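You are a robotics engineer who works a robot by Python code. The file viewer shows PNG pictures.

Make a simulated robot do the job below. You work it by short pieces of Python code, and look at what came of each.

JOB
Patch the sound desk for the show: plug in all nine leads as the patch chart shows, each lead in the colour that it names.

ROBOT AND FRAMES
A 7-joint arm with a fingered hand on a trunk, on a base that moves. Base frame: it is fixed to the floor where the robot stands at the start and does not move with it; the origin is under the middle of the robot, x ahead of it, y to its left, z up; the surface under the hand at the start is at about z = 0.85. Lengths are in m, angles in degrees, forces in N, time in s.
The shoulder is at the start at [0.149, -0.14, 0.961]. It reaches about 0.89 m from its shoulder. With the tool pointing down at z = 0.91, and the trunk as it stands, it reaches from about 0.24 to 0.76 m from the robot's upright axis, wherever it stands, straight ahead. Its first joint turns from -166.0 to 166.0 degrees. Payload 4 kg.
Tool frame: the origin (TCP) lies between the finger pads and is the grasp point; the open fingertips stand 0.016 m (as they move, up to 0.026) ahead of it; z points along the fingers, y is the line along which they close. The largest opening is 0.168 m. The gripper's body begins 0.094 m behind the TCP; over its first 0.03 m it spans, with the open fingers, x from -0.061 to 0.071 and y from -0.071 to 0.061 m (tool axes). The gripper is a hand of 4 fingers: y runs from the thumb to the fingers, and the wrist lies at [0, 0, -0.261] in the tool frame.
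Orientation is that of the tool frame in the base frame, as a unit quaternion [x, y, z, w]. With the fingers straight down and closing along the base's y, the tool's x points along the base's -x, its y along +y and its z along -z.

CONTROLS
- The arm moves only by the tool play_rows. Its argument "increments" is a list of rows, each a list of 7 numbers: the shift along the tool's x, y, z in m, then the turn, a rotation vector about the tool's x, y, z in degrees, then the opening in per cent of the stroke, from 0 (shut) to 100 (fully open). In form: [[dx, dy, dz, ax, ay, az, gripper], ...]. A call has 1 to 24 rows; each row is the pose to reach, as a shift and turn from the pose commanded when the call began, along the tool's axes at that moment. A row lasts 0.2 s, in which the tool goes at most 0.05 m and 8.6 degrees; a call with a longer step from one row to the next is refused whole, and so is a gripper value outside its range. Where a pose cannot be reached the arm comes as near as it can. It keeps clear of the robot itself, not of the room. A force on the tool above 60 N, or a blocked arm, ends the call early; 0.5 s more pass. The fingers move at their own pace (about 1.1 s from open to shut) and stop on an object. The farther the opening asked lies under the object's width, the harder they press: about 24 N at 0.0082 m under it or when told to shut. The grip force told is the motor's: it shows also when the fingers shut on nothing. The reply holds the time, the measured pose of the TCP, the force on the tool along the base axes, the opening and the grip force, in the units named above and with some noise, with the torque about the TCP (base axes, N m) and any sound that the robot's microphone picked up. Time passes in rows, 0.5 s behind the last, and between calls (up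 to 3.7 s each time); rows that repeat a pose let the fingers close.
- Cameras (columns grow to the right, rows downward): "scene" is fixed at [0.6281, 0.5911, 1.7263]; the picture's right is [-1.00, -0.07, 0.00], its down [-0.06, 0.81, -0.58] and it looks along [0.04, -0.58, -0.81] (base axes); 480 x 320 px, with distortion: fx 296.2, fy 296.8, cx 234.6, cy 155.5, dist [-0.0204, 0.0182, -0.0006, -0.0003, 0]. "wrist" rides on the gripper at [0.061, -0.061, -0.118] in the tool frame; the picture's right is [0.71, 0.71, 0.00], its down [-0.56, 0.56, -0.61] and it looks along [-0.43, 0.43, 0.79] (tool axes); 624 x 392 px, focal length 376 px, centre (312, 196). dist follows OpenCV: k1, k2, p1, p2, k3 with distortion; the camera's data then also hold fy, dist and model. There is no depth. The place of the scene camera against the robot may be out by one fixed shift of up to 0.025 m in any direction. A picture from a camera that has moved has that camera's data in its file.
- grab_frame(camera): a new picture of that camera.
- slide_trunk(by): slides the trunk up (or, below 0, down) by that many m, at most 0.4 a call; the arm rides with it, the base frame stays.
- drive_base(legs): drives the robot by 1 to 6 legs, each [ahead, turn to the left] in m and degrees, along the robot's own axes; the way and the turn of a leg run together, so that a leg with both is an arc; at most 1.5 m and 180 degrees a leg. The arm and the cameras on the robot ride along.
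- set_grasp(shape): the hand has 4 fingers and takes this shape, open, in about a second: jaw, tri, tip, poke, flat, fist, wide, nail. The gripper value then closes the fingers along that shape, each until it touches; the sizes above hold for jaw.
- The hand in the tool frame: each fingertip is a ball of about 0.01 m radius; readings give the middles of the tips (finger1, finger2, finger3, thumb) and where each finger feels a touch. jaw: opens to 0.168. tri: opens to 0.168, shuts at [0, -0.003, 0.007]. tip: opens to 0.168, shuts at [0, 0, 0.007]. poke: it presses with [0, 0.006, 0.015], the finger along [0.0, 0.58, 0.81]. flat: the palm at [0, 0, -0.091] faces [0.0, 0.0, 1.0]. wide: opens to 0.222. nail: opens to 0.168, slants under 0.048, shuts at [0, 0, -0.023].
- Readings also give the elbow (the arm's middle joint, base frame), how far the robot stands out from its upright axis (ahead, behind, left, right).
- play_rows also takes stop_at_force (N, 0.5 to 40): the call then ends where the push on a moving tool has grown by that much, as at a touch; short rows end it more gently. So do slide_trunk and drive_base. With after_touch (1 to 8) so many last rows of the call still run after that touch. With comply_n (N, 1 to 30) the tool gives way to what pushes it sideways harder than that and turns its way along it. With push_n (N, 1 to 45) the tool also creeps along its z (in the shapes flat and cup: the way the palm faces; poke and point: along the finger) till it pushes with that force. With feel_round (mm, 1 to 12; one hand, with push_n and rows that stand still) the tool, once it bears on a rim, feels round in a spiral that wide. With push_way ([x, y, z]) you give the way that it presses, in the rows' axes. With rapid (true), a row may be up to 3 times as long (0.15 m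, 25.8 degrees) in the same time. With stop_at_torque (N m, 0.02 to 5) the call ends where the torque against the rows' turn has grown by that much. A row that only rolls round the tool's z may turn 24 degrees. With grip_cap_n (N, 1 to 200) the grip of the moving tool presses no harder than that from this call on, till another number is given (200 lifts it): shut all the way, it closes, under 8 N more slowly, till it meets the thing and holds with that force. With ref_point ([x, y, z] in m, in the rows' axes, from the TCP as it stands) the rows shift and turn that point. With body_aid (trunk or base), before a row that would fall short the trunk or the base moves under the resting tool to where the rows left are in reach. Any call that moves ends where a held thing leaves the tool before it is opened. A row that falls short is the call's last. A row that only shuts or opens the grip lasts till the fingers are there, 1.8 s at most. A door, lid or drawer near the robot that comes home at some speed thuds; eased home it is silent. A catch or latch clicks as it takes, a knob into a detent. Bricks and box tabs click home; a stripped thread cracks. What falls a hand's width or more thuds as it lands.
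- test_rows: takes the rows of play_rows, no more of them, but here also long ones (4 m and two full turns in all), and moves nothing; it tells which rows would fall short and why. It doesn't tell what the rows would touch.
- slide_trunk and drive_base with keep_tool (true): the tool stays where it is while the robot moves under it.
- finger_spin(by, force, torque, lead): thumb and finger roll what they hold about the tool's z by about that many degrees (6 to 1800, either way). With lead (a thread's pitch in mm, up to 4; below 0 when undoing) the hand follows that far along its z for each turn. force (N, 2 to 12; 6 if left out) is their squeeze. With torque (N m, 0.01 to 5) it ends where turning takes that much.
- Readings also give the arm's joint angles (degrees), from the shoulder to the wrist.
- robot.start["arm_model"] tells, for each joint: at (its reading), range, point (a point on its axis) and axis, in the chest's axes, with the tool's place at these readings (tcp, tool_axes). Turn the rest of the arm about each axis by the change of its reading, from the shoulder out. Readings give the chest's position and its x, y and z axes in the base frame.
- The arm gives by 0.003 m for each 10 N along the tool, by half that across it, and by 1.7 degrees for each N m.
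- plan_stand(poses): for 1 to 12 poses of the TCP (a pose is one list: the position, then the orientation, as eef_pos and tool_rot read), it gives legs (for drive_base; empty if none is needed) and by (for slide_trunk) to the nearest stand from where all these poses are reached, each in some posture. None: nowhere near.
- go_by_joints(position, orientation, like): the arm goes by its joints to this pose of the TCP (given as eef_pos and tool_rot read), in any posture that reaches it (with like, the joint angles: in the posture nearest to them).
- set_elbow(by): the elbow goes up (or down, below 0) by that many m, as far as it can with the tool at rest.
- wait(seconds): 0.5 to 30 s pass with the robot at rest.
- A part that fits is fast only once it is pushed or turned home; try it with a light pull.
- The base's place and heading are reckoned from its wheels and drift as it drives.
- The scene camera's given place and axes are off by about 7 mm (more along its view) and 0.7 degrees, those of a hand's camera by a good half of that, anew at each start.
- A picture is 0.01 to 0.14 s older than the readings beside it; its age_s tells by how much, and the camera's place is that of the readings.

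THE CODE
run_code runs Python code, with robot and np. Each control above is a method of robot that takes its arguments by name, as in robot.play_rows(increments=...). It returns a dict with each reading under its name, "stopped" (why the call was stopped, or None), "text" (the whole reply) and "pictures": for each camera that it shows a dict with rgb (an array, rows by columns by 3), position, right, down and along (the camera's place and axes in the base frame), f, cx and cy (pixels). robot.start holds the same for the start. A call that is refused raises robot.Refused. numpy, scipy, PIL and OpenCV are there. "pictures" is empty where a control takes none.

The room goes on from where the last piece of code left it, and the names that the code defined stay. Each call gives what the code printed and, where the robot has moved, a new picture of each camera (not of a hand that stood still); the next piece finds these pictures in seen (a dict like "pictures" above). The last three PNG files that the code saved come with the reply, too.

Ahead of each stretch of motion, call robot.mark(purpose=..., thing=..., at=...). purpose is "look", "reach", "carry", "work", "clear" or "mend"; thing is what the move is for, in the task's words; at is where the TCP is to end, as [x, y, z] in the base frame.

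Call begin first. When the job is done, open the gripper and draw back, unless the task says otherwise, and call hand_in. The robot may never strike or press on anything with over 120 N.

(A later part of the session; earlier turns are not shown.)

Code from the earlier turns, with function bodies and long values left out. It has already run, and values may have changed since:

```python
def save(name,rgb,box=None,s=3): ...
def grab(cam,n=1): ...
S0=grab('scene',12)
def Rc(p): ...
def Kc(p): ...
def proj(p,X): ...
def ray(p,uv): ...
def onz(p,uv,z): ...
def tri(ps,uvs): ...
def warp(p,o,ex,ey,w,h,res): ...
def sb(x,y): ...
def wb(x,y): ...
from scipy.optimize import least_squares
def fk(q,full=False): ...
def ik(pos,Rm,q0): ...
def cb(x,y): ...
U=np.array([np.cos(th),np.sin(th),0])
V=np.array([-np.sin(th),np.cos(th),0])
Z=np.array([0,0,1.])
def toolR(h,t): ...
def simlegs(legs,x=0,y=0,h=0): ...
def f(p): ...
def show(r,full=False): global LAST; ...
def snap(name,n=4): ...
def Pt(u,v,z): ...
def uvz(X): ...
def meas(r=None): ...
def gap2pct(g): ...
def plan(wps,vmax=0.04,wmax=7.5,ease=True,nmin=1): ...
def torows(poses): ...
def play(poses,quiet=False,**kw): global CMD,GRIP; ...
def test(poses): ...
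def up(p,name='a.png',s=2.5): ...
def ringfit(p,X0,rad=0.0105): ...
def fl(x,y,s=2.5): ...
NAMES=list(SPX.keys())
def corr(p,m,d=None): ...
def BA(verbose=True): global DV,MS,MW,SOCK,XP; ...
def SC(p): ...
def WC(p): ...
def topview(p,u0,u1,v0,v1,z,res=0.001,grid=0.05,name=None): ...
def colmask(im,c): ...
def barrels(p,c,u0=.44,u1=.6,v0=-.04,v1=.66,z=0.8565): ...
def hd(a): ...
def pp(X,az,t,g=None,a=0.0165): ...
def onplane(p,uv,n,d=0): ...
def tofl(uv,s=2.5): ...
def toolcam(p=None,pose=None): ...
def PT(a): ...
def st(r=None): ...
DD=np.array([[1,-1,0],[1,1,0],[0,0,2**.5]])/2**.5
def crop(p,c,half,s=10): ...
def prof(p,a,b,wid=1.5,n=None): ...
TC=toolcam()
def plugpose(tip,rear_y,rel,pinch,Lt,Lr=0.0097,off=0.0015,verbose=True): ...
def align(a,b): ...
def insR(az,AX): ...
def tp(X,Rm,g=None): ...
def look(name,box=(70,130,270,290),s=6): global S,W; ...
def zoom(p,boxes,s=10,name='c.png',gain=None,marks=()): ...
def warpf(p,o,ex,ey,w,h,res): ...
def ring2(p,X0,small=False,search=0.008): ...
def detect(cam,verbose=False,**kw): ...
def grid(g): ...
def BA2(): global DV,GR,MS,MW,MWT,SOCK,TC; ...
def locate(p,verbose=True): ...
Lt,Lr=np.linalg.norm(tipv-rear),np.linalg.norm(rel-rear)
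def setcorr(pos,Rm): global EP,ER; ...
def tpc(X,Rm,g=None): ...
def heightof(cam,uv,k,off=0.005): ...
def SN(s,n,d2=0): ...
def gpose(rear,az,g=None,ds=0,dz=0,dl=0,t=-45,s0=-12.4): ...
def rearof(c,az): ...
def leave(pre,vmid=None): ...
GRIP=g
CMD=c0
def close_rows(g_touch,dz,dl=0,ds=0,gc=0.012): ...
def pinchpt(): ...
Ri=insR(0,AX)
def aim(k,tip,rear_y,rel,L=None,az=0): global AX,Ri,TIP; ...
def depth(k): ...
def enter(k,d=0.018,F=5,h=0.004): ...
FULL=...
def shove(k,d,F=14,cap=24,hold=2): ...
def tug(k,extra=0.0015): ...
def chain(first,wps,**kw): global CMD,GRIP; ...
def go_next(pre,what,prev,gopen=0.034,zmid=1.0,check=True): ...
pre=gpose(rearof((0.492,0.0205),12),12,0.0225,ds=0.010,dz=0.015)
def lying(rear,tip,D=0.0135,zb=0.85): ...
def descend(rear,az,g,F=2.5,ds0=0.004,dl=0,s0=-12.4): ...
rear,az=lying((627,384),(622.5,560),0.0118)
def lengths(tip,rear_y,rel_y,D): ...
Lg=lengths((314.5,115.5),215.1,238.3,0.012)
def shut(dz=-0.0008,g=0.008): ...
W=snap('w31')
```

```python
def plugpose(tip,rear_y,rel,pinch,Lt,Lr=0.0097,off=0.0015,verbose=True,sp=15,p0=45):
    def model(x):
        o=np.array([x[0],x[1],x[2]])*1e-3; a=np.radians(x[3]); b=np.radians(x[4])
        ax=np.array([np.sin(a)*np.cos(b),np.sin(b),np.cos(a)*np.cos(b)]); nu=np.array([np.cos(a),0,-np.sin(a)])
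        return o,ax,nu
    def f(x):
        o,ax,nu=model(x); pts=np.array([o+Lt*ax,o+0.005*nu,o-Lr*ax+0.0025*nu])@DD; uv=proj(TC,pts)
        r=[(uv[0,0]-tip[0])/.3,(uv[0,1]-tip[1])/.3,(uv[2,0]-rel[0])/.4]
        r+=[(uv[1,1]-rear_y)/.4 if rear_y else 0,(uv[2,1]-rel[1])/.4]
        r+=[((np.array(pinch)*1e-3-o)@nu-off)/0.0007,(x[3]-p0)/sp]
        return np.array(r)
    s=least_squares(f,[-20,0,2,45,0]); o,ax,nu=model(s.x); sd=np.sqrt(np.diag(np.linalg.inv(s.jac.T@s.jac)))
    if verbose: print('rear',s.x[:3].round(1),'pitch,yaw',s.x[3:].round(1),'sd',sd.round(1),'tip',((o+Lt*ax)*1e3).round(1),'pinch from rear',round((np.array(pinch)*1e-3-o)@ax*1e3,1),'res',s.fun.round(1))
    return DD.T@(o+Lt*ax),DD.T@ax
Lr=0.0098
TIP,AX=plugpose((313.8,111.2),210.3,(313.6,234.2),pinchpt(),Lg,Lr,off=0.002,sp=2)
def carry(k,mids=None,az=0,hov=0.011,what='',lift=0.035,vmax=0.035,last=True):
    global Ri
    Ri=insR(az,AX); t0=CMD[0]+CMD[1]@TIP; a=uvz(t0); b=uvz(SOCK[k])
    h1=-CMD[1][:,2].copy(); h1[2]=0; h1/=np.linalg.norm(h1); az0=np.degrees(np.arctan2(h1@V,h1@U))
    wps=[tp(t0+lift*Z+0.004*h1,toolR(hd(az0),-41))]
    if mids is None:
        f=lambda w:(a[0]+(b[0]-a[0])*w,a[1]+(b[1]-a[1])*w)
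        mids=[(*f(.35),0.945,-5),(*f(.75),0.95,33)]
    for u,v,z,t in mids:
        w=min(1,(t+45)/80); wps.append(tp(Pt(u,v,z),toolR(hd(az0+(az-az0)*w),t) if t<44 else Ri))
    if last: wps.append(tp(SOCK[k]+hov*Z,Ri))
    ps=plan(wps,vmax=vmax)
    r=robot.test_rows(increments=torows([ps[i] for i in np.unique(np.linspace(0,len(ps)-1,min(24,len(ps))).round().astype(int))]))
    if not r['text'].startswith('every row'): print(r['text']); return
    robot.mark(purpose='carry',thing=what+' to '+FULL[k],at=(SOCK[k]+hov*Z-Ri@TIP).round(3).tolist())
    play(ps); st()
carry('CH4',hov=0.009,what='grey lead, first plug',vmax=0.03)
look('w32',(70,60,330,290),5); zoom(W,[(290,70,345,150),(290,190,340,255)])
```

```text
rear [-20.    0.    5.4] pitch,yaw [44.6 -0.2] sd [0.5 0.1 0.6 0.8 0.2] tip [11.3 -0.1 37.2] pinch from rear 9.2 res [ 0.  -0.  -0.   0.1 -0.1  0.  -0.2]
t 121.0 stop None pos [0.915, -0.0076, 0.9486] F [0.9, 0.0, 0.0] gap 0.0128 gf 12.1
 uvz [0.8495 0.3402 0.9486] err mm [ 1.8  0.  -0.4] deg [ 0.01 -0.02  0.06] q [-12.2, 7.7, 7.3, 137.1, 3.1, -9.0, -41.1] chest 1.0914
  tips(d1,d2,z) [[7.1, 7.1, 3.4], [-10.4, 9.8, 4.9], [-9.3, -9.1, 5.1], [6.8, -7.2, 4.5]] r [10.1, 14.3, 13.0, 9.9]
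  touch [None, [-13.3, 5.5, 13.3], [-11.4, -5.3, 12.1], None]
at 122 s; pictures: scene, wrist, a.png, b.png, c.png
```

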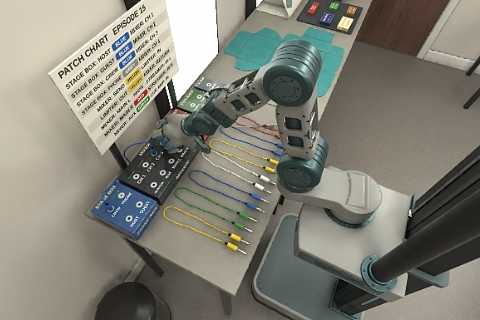

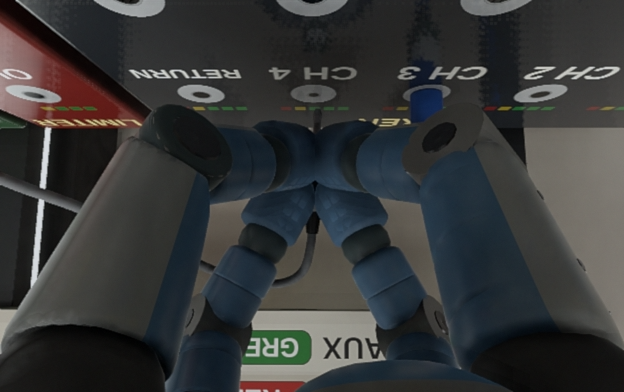

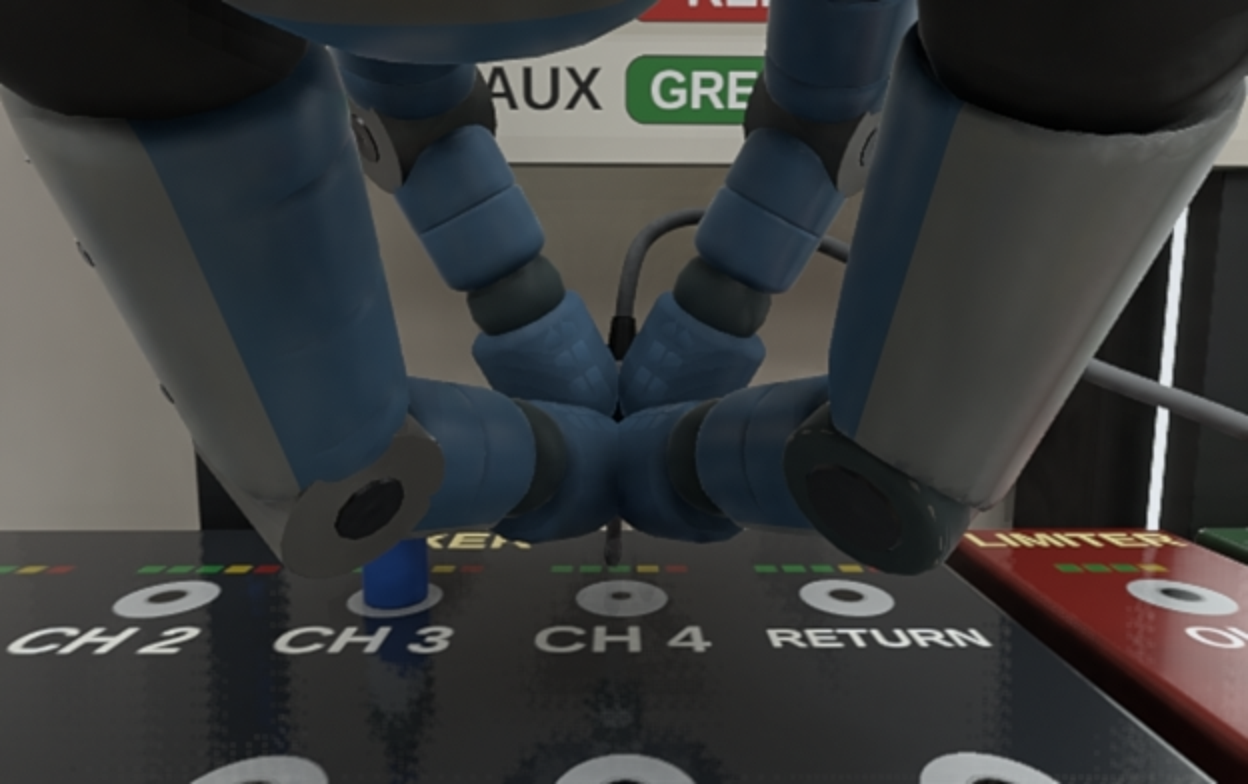

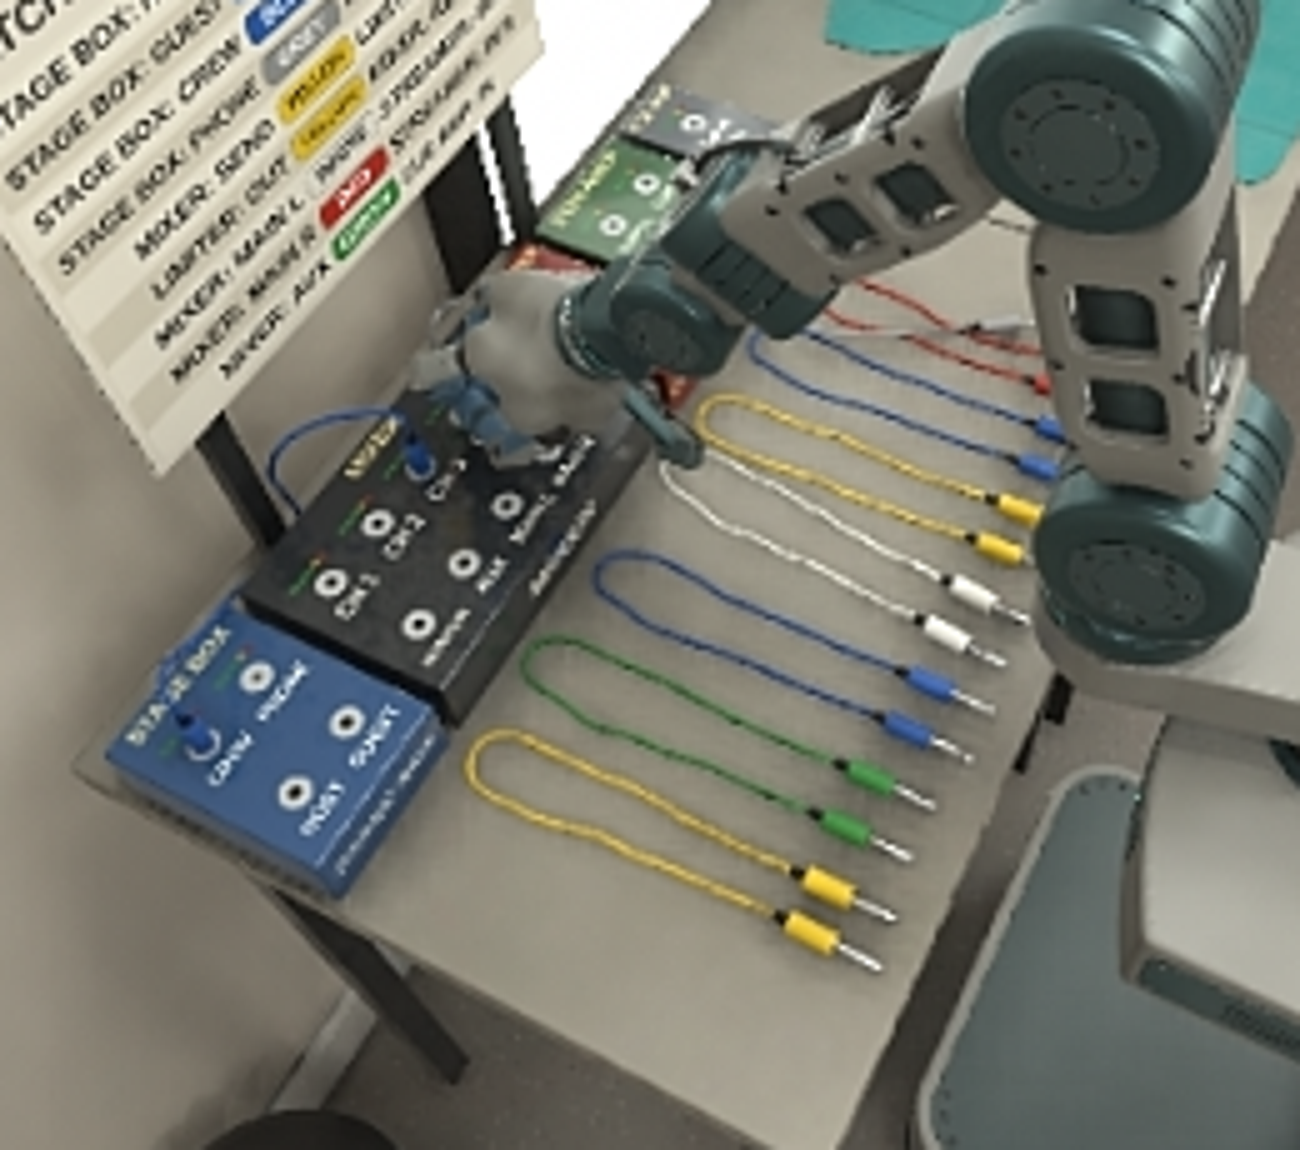

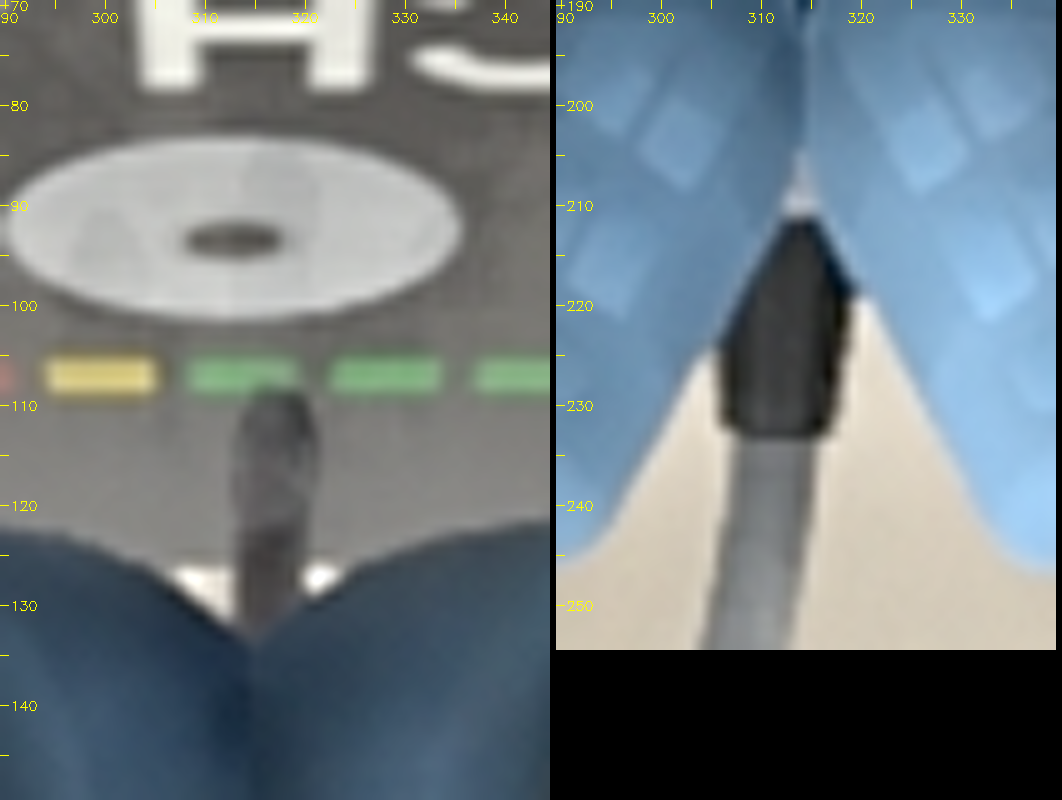

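```python
EO=0.0055
def plugpose(tip,rear_y,rel,pinch,Lt,Lr=0.0097,off=0.0015,verbose=True,sp=15,p0=45):
    def model(x):
        o=np.array([x[0],x[1],x[2]])*1e-3; a=np.radians(x[3]); b=np.radians(x[4])
        ax=np.array([np.sin(a)*np.cos(b),np.sin(b),np.cos(a)*np.cos(b)]); nu=np.array([np.cos(a),0,-np.sin(a)])
        return o,ax,nu
    def f(x):
        o,ax,nu=model(x); pts=np.array([o+Lt*ax,o+EO*nu,o-Lr*ax+0.0025*nu])@DD; uv=proj(TC,pts)
        r=[(uv[0,0]-tip[0])/.3,(uv[0,1]-tip[1])/.3,(uv[2,0]-rel[0])/.4]
        r+=[(uv[1,1]-rear_y)/.4 if rear_y else 0,(uv[2,1]-rel[1])/.4]
        r+=[((np.array(pinch)*1e-3-o)@nu-off)/0.0007,(x[3]-p0)/sp]
        return np.array(r)
    s=least_squares(f,[-20,0,2,45,0]); o,ax,nu=model(s.x); sd=np.sqrt(np.diag(np.linalg.inv(s.jac.T@s.jac)))
    if verbose: print('rear',s.x[:3].round(1),'pitch,yaw',s.x[3:].round(1),'sd',sd.round(1),'tip',((o+Lt*ax)*1e3).round(1),'pinch from rear',round((np.array(pinch)*1e-3-o)@ax*1e3,1),'res',s.fun.round(1))
    return DD.T@(o+Lt*ax),DD.T@ax
for off in (0.0005,0.0015,0.0025): plugpose((317.2,107.8),211.0,(311.5,233.3),pinchpt(),Lg,Lr,off=off)
locate(W)
zoom(W,[(295,60,340,135)],s=12,gain=3.5)
```

```text
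rear [-20.8  -0.4   7. ] pitch,yaw [51.6  2.2] sd [0.5 0.1 0.6 1.2 0.2] tip [14.1  1.3 34.6] pinch from rear 10.2 res [ 0.  -0.1 -0.  -0.4  0.6  0.3  0.4]
rear [-21.3  -0.4   7.7] pitch,yaw [52.7  2.2] sd [0.5 0.1 0.6 1.3 0.2] tip [14.1  1.3 34.7] pinch from rear 10.2 res [ 0.  -0.  -0.  -0.1  0.1  0.   0.5]
rear [-21.9  -0.4   8.5] pitch,yaw [53.8  2.2] sd [0.5 0.1 0.6 1.4 0.2] tip [14.   1.3 34.8] pinch from rear 10.2 res [-0.   0.2  0.   0.2 -0.4 -0.3  0.6]
 seen ['RETURN'] d [-0.06 -0.58  0.85 -0.04 -0.03 -0.02] res 0.0 true-CMD mm [ 1.6  0.3 -1.3] deg [-0.05  0.02  0.11]
at 122 s; pictures: c.png
```

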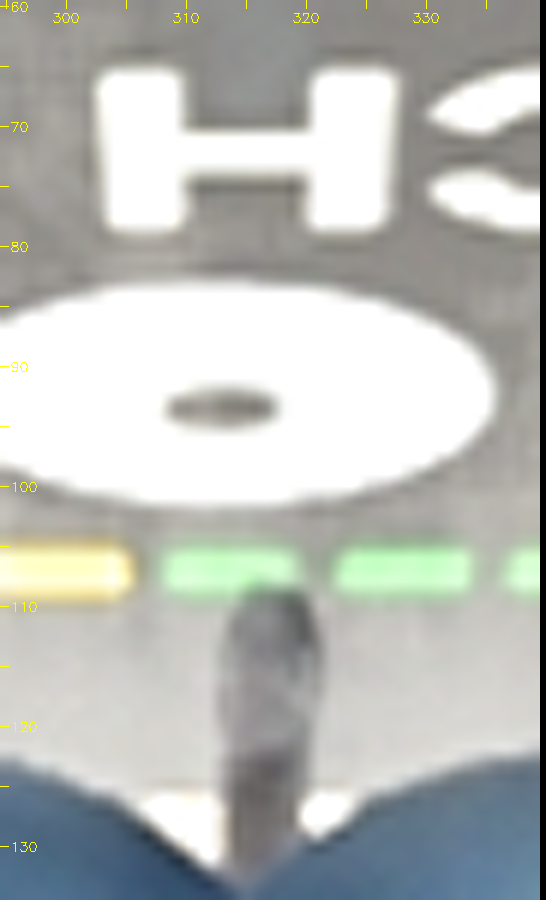

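```python
detect(WC(W),2)
X,uv,a,q=ring2(WC(W),SOCK['CH4'],True); print(uv,a.round(2),q)
```

```text
CH2 False 0.094 [-3.2 -1.6] [9.87 3.63 0.27 0.37 1.02]
  CH3 False 22.322 [-3.2 -1. ] [ 6.41  7.42 -0.38  2.96 -0.88]
  CH4 False 0.085 [-2.7  0.4] [9.92 2.26 0.28 0.3  1.  ]
  RETURN True 0.051 [-2.6  1.4] [9.83 3.59 0.29 0.36 1.02]
  LOUT False 0.191 [-3.3  1.3] [11.39  2.17  0.63  0.38  1.07]
[312.63647143  92.89418608] [-0.    0.14  9.92  2.26  0.28 38.24 92.35 36.34  0.3   1.  ] 0.08549407139882102
at 122 s; pictures: none, as the robot has not moved
```

```python
def detect(cam,verbose=False,**kw):
    out={}
    for k in NAMES:
        if k in DONE: continue
        X=SOCK[k]; c=(X-cam['position'])@cam['along']
        if c<0.08: continue
        uv=proj(cam,X)[0]; m=0.013/c*cam['f']
        if not(m<uv[0]<624-m and m*.5<uv[1]<392-m): continue
        X2,uv2,a,q=ring2(cam,X,k in('PHONE','CH4'),**kw)
        ok=q<0.115 and 9.5<a[2]<10.9 and a[6]-a[5]>20 and abs(a[9]-1)<.1 and a[4]<.5
        if verbose and (ok or verbose>1): print(' ',k,ok,round(q,3),(uvz(X2-X)*1e3).round(1)[:2],a[[2,3,4,8,9]].round(2))
        if ok: out[k]=uv2
    return out
DONE={'CREW','CH3'}
def aim(k,tip,rear_y,rel,L=None,az=0,off=0.0012):
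    global TIP,AX,Ri
    TIP,AX=plugpose(tip,rear_y,rel,pinchpt(),L or Lt,Lr,off=off); pos,Rm,cam=locate(W); setcorr(pos,Rm); Ri=insR(az,AX)
    print('tip-socket',(uvz(pos+Rm@TIP-SOCK[k])*1e3).round(1),'axis',uvz(Rm@AX))
aim('CH4',(317.2,107.8),211.0,(311.5,233.3),Lg)
robot.mark(purpose='carry',thing='grey lead, first plug to MIXER: CH 4',at=tpc(SOCK['CH4']+0.003*Z,Ri)[0].round(3).tolist())
play(plan([tpc(SOCK['CH4']+0.003*Z,Ri)],vmax=0.004,wmax=3,ease=False)); st()
W=snap('w33'); zoom(W,[(290,80,345,150),(290,190,340,255)]); pos,Rm,cam=locate(W); print((uvz(pos+Rm@TIP-SOCK['CH4'])*1e3).round(1))
```

```text
rear [-21.2  -0.4   7.5] pitch,yaw [52.3  2.2] sd [0.5 0.1 0.6 1.3 0.2] tip [14.1  1.3 34.7] pinch from rear 10.2 res [ 0.  -0.  -0.  -0.2  0.2  0.1  0.5]
 seen ['CH2', 'CH4', 'RETURN'] d [-0.38  0.09  1.16  0.03 -0.05 -0.15] res 0.07 true-CMD mm [ 1.1  0.5 -0.9] deg [ 0.01 -0.   -0.02]
tip-socket [-2.6  2.   7.8] axis [-0.1342  0.0434 -0.99  ]
t 122.8 stop None pos [0.9113, -0.0053, 0.9396] F [-0.9, 0.5, 0.7] gap 0.0128 gf 12.4
 uvz [0.8452 0.3409 0.9396] err mm [-0.6  1.3 -2.4] deg [-0.11  0.02  0.06] q [-14.8, 8.3, 10.7, 143.6, 7.3, -26.2, -39.6] chest 1.0914
  tips(d1,d2,z) [[7.1, 7.1, 3.4], [-10.4, 9.8, 4.9], [-9.3, -9.1, 5.1], [6.8, -7.2, 4.5]] r [10.1, 14.3, 13.0, 9.9]
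  touch [None, [-12.5, 6.0, 12.7], [-11.1, -6.2, 11.6], None]
 seen ['RETURN', 'SEND'] d [ 0.59  0.04  1.24 -0.02 -0.01  0.03] res 0.0 true-CMD mm [-0.1  1.8 -1.8] deg [-0.13  0.09 -0.03]
[-1.2  1.2  2.1]
at 123 s; pictures: scene, wrist, c.png
```

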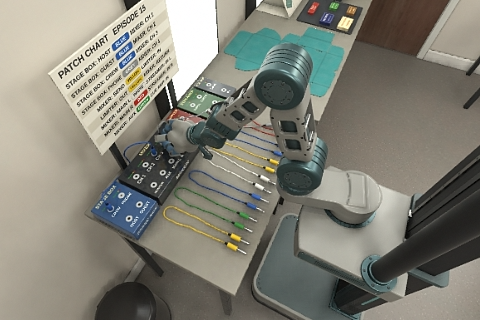

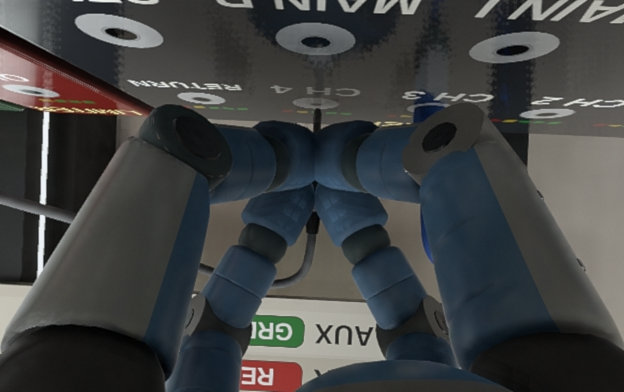

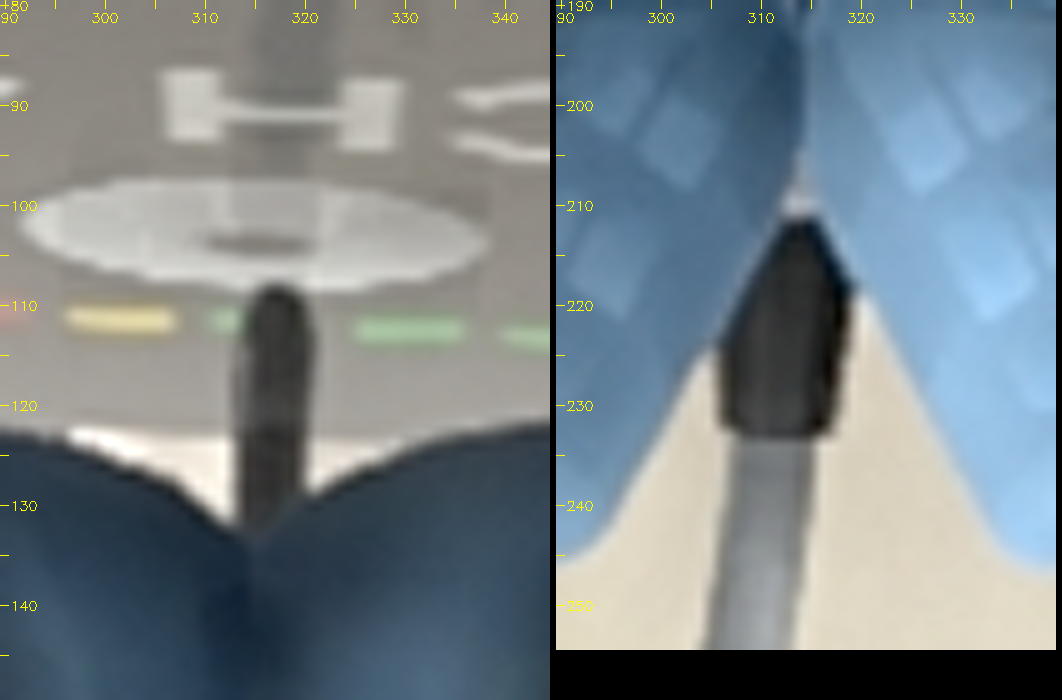

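```python
setcorr(pos,Rm)
test(plan([tpc(SOCK['CH4']-0.02*Z,Ri)],vmax=0.005,ease=False))
enter('CH4',d=0.009,F=3,h=0.002)
W=snap('w34'); zoom(W,[(290,90,345,150),(290,190,340,255)])
```

```text
every row is in reach
fingertips at the last pose, as now bent (base frame): [[0.913, -0.002, 0.911], [0.925, -0.004, 0.923], [0.917, -0.021, 0.923], [0.909, -0.015, 0.912]]
t 126.7 stop stopped in row 6: the force on the tool changed by as much as was asked; the commanded pose now lies on the row's line, as far along as the tool got pos [0.9111, -0.0089, 0.9369] F [0.6, -0.2, -1.1] gap 0.0128 gf 12.1
stopped in row 6: the force on the tool changed by as much as was asked; the commanded pose now lies on the row's line, as far along as the tool got
 uvz [0.8463 0.3375 0.9369] err mm [0. 0. 0.] deg [0. 0. 0.] q [-14.3, 8.2, 11.5, 143.5, 7.0, -26.9, -39.9] chest 1.0913
  tips(d1,d2,z) [[7.1, 7.1, 3.4], [-10.4, 9.8, 4.9], [-9.3, -9.1, 5.1], [6.8, -7.2, 4.5]] r [10.1, 14.3, 13.0, 9.9]
  touch [None, [-12.7, 6.1, 13.4], [-10.4, -5.7, 12.2], None]
   stopped in row 6 the force on the tool changed by as much as was asked; the commanded pose now lies on the row's line, as far along as the tool got
depth 1.1
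at 127 s; pictures: scene, wrist, c.png
```

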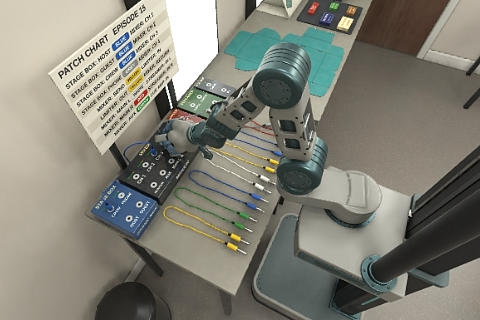

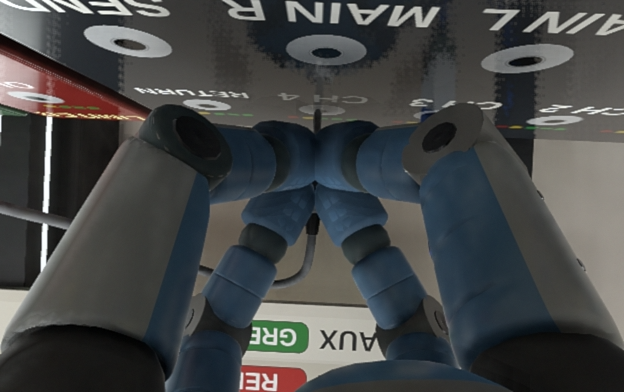

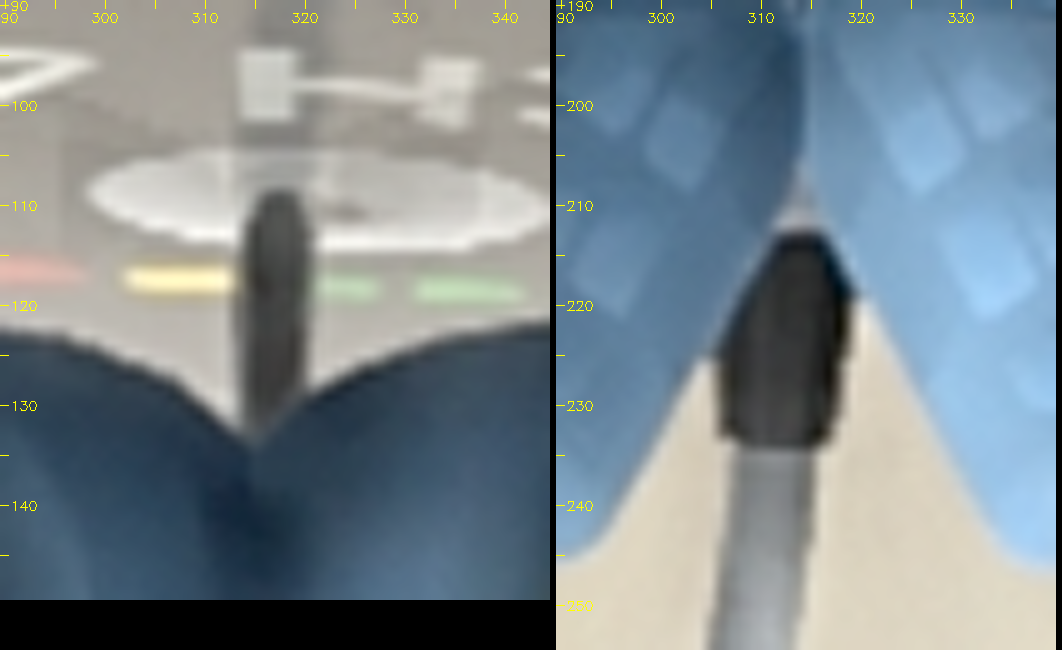

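```python
aim('CH4',(317.3,108.3),212.4,(311.3,234.2),Lg)
pos,Rm,cam=locate(W,False); print('contact',(uvz(onz(cam,[(317.3,108.3)],SOCK['CH4'][2])[0]-SOCK['CH4'])*1e3).round(1),proj(cam,SOCK['CH4']))
```

```text
rear [-21.6  -0.5   7.3] pitch,yaw [53.8  2.4] sd [0.5 0.1 0.6 1.4 0.2] tip [14.4  1.4 33.6] pinch from rear 11.3 res [ 0.  -0.2 -0.  -0.3  0.6  0.4  0.6]
 seen ['RETURN', 'SEND'] d [ 0.5   0.31 -0.69  0.02  0.01 -0.01] res 0.01 true-CMD mm [0.1 0.9 0.4] deg [ 0.07  0.04 -0.1 ]
tip-socket [-1.5 -1.7 -0.3] axis [-0.0269  0.0011 -0.9996]
contact [-2.7 -1.7  0. ] [[321.21441606 109.87523875]]
at 127 s; pictures: none, as the robot has not moved
```

```python
robot.mark(purpose='work',thing='plug into MIXER: CH 4',at=(CMD[0]-0.012*Z).round(3).tolist())
p0,R0=CMD[0].copy(),CMD[1]
play([(p0+0.0012*Z,R0,GRIP),(p0+0.0012*Z+0.0017*U+0.0012*V,R0,GRIP)]); st()
W=snap('w35'); zoom(W,[(290,90,345,150),(290,190,340,255)]); pos,Rm,cam=locate(W); print((uvz(pos+Rm@TIP-SOCK['CH4'])*1e3).round(1))
```

```text
t 127.8 stop None pos [0.9137, -0.0088, 0.939] F [-0.8, -0.8, -0.5] gap 0.0128 gf 11.9
 uvz [0.8487 0.3386 0.939 ] err mm [ 0.7 -0.1  0.9] deg [-0.04  0.06 -0.14] q [-14.4, 8.2, 11.5, 143.0, 7.1, -26.3, -39.9] chest 1.0914
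  tips(d1,d2,z) [[7.1, 7.1, 3.4], [-10.4, 9.8, 4.9], [-9.3, -9.1, 5.1], [6.8, -7.2, 4.5]] r [10.1, 14.3, 13.0, 9.9]
  touch [None, [-12.2, 5.6, 13.5], [-11.4, -6.0, 11.9], None]
 seen ['RETURN', 'SEND'] d [-0.54 -0.56  1.17 -0.02  0.02  0.03] res 0.01 true-CMD mm [0.5 0.7 0.3] deg [ 0.01  0.08 -0.11]
[ 0.6 -0.7  0.8]
at 128 s; pictures: scene, wrist, c.png
```

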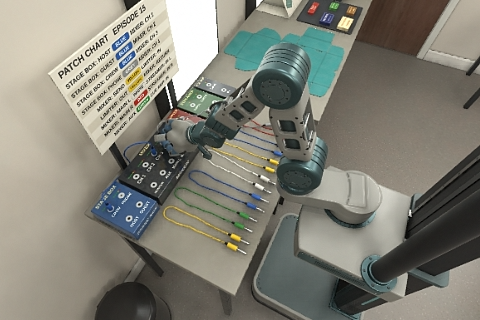

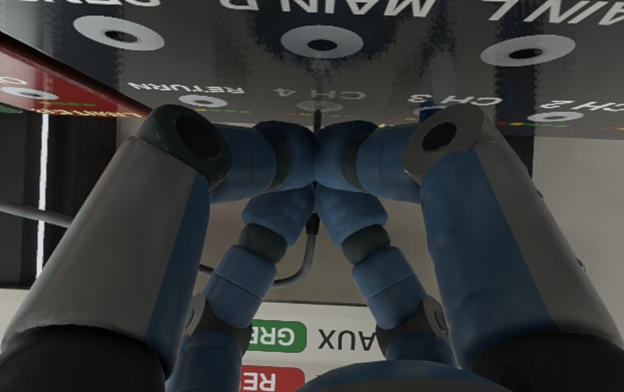

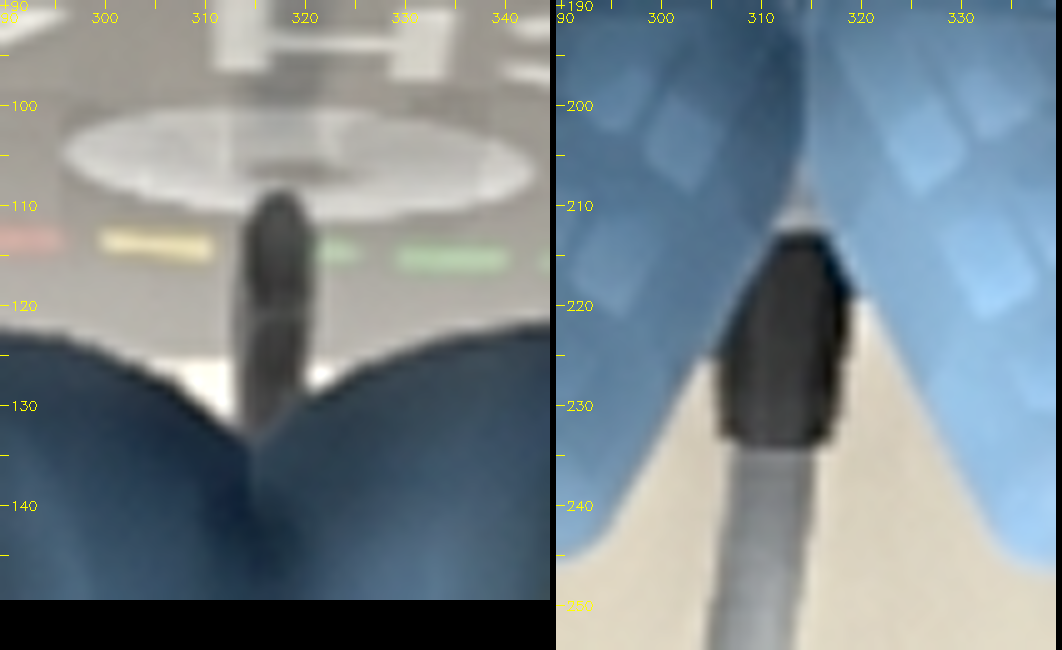

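```python
p0,R0=CMD[0].copy()+0.0005*V,CMD[1]
play([(p0-0.002*i*Z,R0,GRIP) for i in range(1,6)],stop_at_force=3.5); st(); print('depth',depth('CH4'))
W=snap('w36'); zoom(W,[(290,90,345,150),(290,190,340,255)])
```

```text
t 131.6 stop stopped in row 5: the force on the tool changed by as much as was asked; the commanded pose now lies on the row's line, as far along as the tool got pos [0.9135, -0.0086, 0.9321] F [0.3, 0.1, 0.1] gap 0.0128 gf 12.0
stopped in row 5: the force on the tool changed by as much as was asked; the commanded pose now lies on the row's line, as far along as the tool got
 uvz [0.8484 0.3387 0.9321] err mm [0. 0. 0.] deg [0. 0. 0.] q [-14.6, 8.2, 13.0, 142.8, 7.4, -27.7, -39.5] chest 1.0913
  tips(d1,d2,z) [[7.1, 7.1, 3.4], [-10.4, 9.8, 4.9], [-9.3, -9.1, 5.1], [6.8, -7.2, 4.5]] r [10.1, 14.3, 13.0, 9.9]
  touch [None, [-12.1, 5.7, 13.5], [-11.0, -5.4, 11.4], None]
   stopped in row 5 the force on the tool changed by as much as was asked; the commanded pose now lies on the row's line, as far along as the tool got
depth 5.5
at 132 s; pictures: scene, wrist, c.png
```

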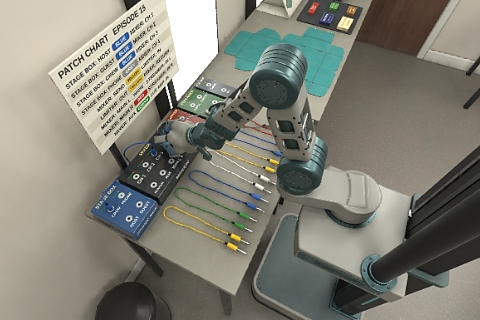

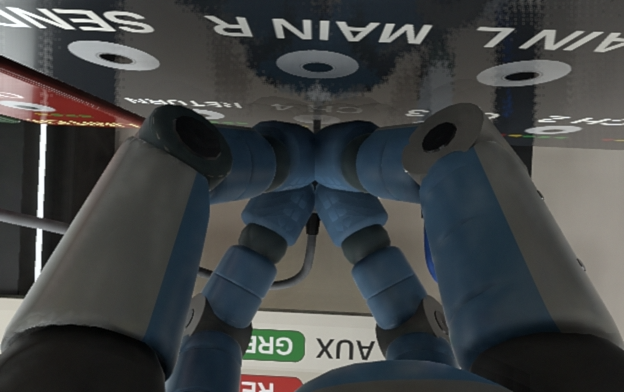

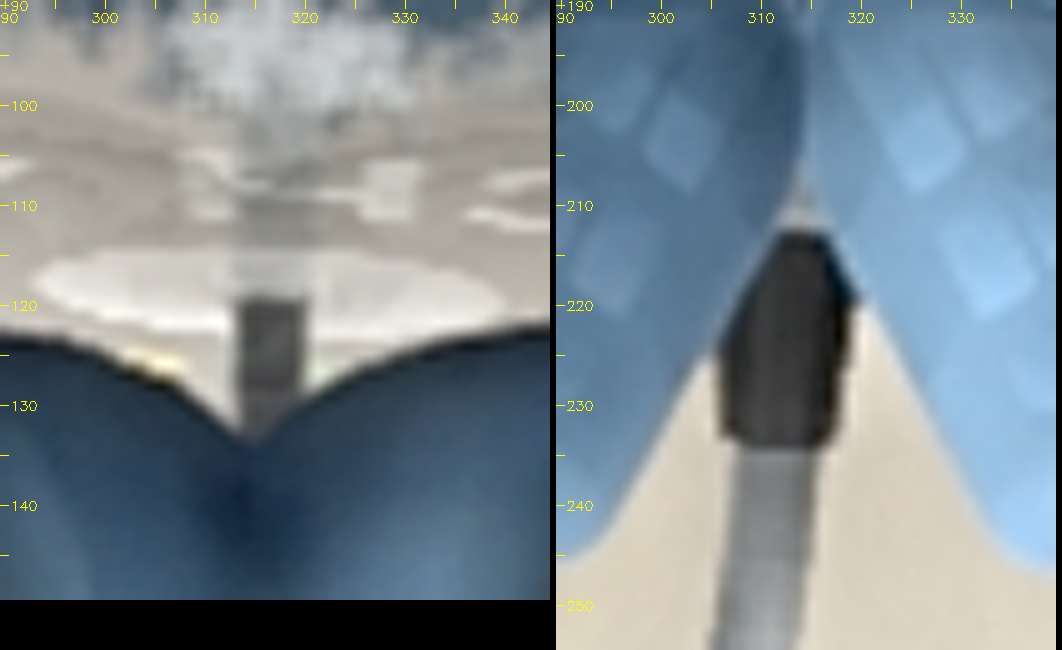

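```python
def shove(k,d,F=14,cap=24,hold=2,g=0.004):
    p0,R0=CMD[0].copy(),CMD[1]; g=gap2pct(g); n=int(np.ceil(d/0.003))
    ps=[(p0,R0,g)]*hold+[(p0-d*i/n*Z,R0,g) for i in range(1,n+1)]
    play(ps,stop_at_force=F,grip_cap_n=cap); st(); print('depth',depth(k))
shove('CH4',0.015,F=14,cap=18,g=0.003)
W=snap('w37'); zoom(W,[(290,90,345,150),(290,190,340,255)])
```

```text
t 140.4 stop None pos [0.9148, -0.0076, 0.9237] F [-1.4, 0.2, 11.3] gap 0.0129 gf 18.2
 uvz [0.8493 0.3401 0.9237] err mm [0.8 1.4 6.6] deg [-0.19 -0.92 -0.18] q [-14.7, 8.4, 16.0, 143.2, 7.7, -32.0, -38.8] chest 1.0903
  tips(d1,d2,z) [[5.9, 6.2, 2.8], [-10.4, 9.8, 4.9], [-9.3, -9.1, 5.1], [6.8, -7.2, 4.5]] r [8.6, 14.3, 13.0, 9.9]
  touch [None, [-12.6, 6.1, 13.6], [-11.2, -5.8, 12.5], None]
depth 13.6
at 141 s; pictures: scene, wrist, c.png
```

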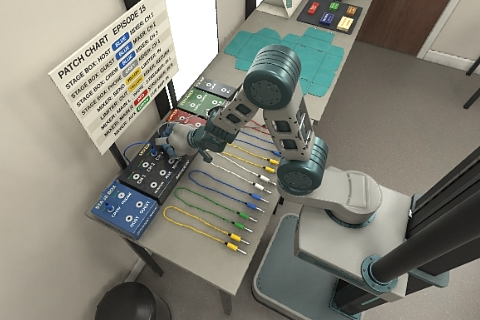

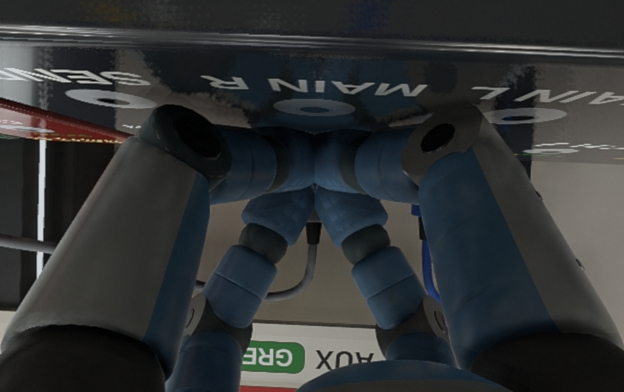

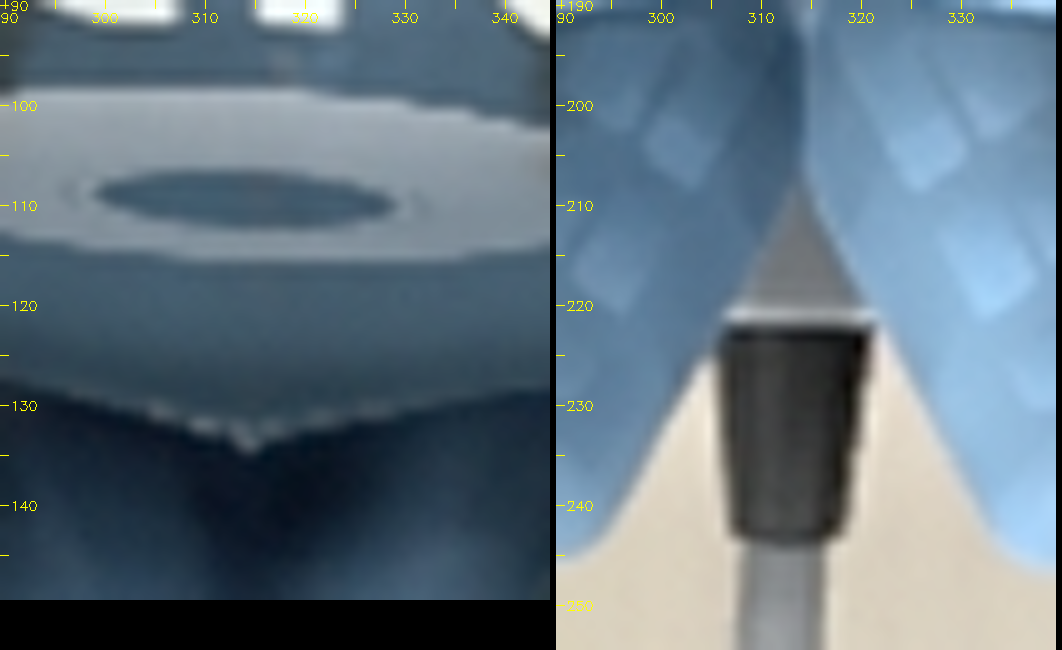

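```python
def shoulder(k,rear_uv,az=0,D=0.0135,gc=0.005,sh=3.5):
    pos,Rm,cam=locate(W); hh=heightof(cam,rear_uv,k,D/2-.0005); print('top',uvz(hh))
    Rp=toolR(hd(az),45); top=SOCK[k]+hh[2]*Z; e=pos-CMD[0]; e[2]=0; e=np.clip(e,-.0015,.0015)*0.5
    tgt=top-Rp@SN(sh,-12.8)-e; g=gap2pct(D+0.016); rise=max(0,float((pos-CMD[0])[2]))
    robot.mark(purpose='work',thing='press plug home in '+FULL[k],at=(tgt-(hh[2]-0.03)*Z).round(3).tolist())
    first=[(CMD[0]+rise*0.6*Z,CMD[1],g),(CMD[0]+(rise+0.001)*Z,CMD[1],g)]
    ps=chain(first,[(tgt,Rp,g)],vmax=0.01,wmax=4,ease=False); ps+=[(tgt,Rp,gap2pct(gc))]*2
    play(ps,grip_cap_n=8); st(); return hh[2]-0.030
rem=shoulder('CH4',(313.4,222.0),D=0.012)
W=snap('w38'); up(W,s=2)
```

```text
seen [] d [0. 0. 0. 0. 0. 0.] res None true-CMD mm [-0.7  1.8  6. ] deg [-0.1  -0.9  -0.15]
top [-0.0055  0.0009  0.0344]
t 143.5 stop None pos [0.9182, -0.0091, 0.944] F [-0.3, -0.7, 2.2] gap 0.0101 gf 8.2
 uvz [0.853 0.34  0.944] err mm [-0.2  0.5  0.4] deg [-0.03 -0.24 -0.05] q [-12.1, 7.1, 8.9, 136.7, 3.7, -10.7, -40.7] chest 1.0907
  tips(d1,d2,z) [[8.0, 7.4, 4.6], [-9.1, 9.0, 6.1], [-11.0, -11.2, 6.0], [7.8, -6.9, 4.7]] r [10.9, 12.8, 15.7, 10.4]
  touch [None, [-7.8, 2.5, 7.5], [-10.3, -3.9, 7.0], None]
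   mean force [0.41, -0.38, 0.85]
at 144 s; pictures: scene, wrist, a.png
```

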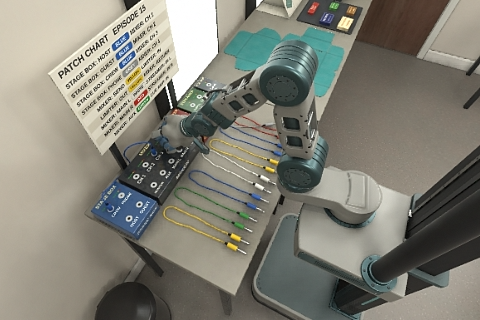

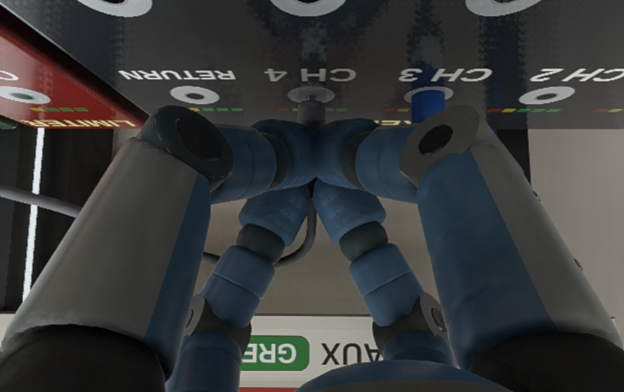

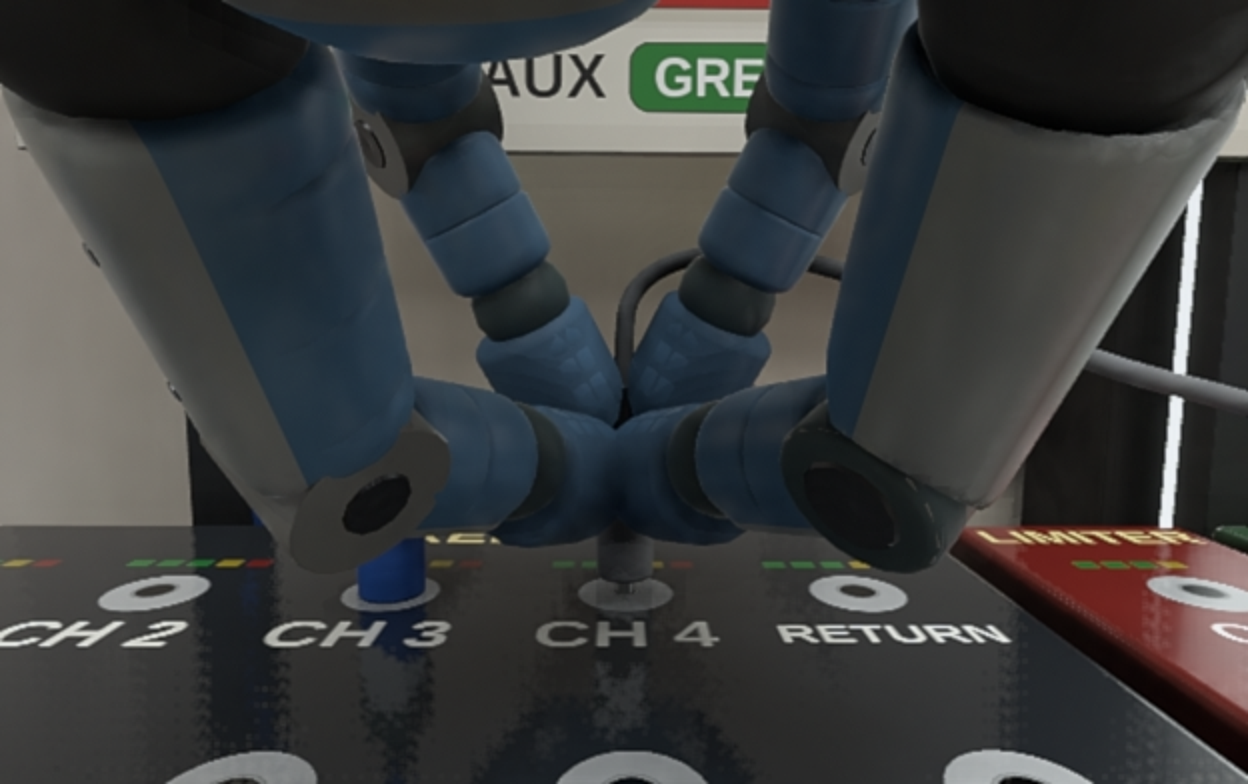

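```python
def press(d,F=20):
    p0,R0=CMD[0].copy(),CMD[1]; z0=LAST['eef_pos'][2]; n=int(np.ceil(d/0.003))
    play([(p0-d*i/n*Z,R0,GRIP) for i in range(1,n+1)],stop_at_force=F); st(); print('moved',round((z0-LAST['eef_pos'][2])*1e3,1))
press(0.017)
W=snap('w39'); zoom(W,[(270,70,360,150)],s=8)
```

```text
t 145.1 stop None pos [0.919, -0.0094, 0.9364] F [-0.9, 0.8, 20.4] gap 0.0103 gf 8.1
 uvz [0.8538 0.34   0.9364] err mm [0.6 0.6 9.8] deg [-0.46 -1.46  0.08] q [-12.1, 7.0, 11.3, 137.4, 3.8, -15.1, -40.4] chest 1.0903
  tips(d1,d2,z) [[7.1, 7.1, 5.1], [-9.1, 9.0, 6.1], [-11.0, -11.2, 6.0], [7.8, -6.9, 4.7]] r [10.1, 12.8, 15.7, 10.4]
  touch [None, [-6.0, 4.7, 8.1], [-9.2, -5.4, 7.9], None]
   heard snap
moved 7.6
at 145 s; pictures: scene, wrist, c.png
```

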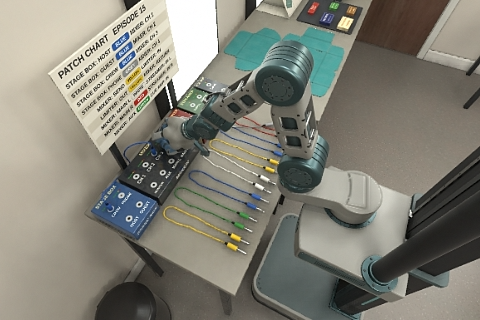

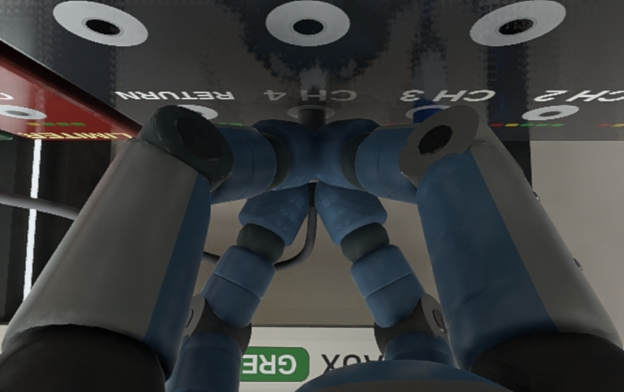

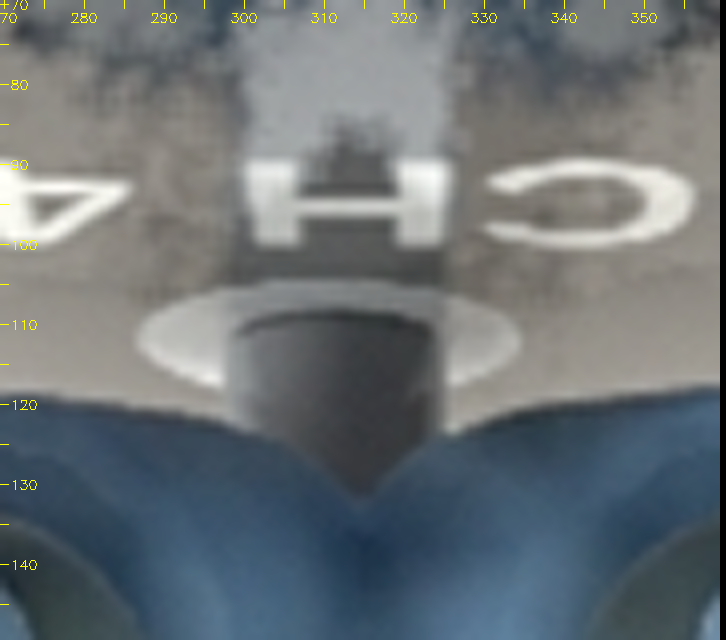

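```python
DONE.add('CH4')
S=grab('scene',10); topview(SC(S),.46,.78,-.04,.28,.858,0.0003,0.02,name='a.png');
```

```text
at 145 s; pictures: a.png
```

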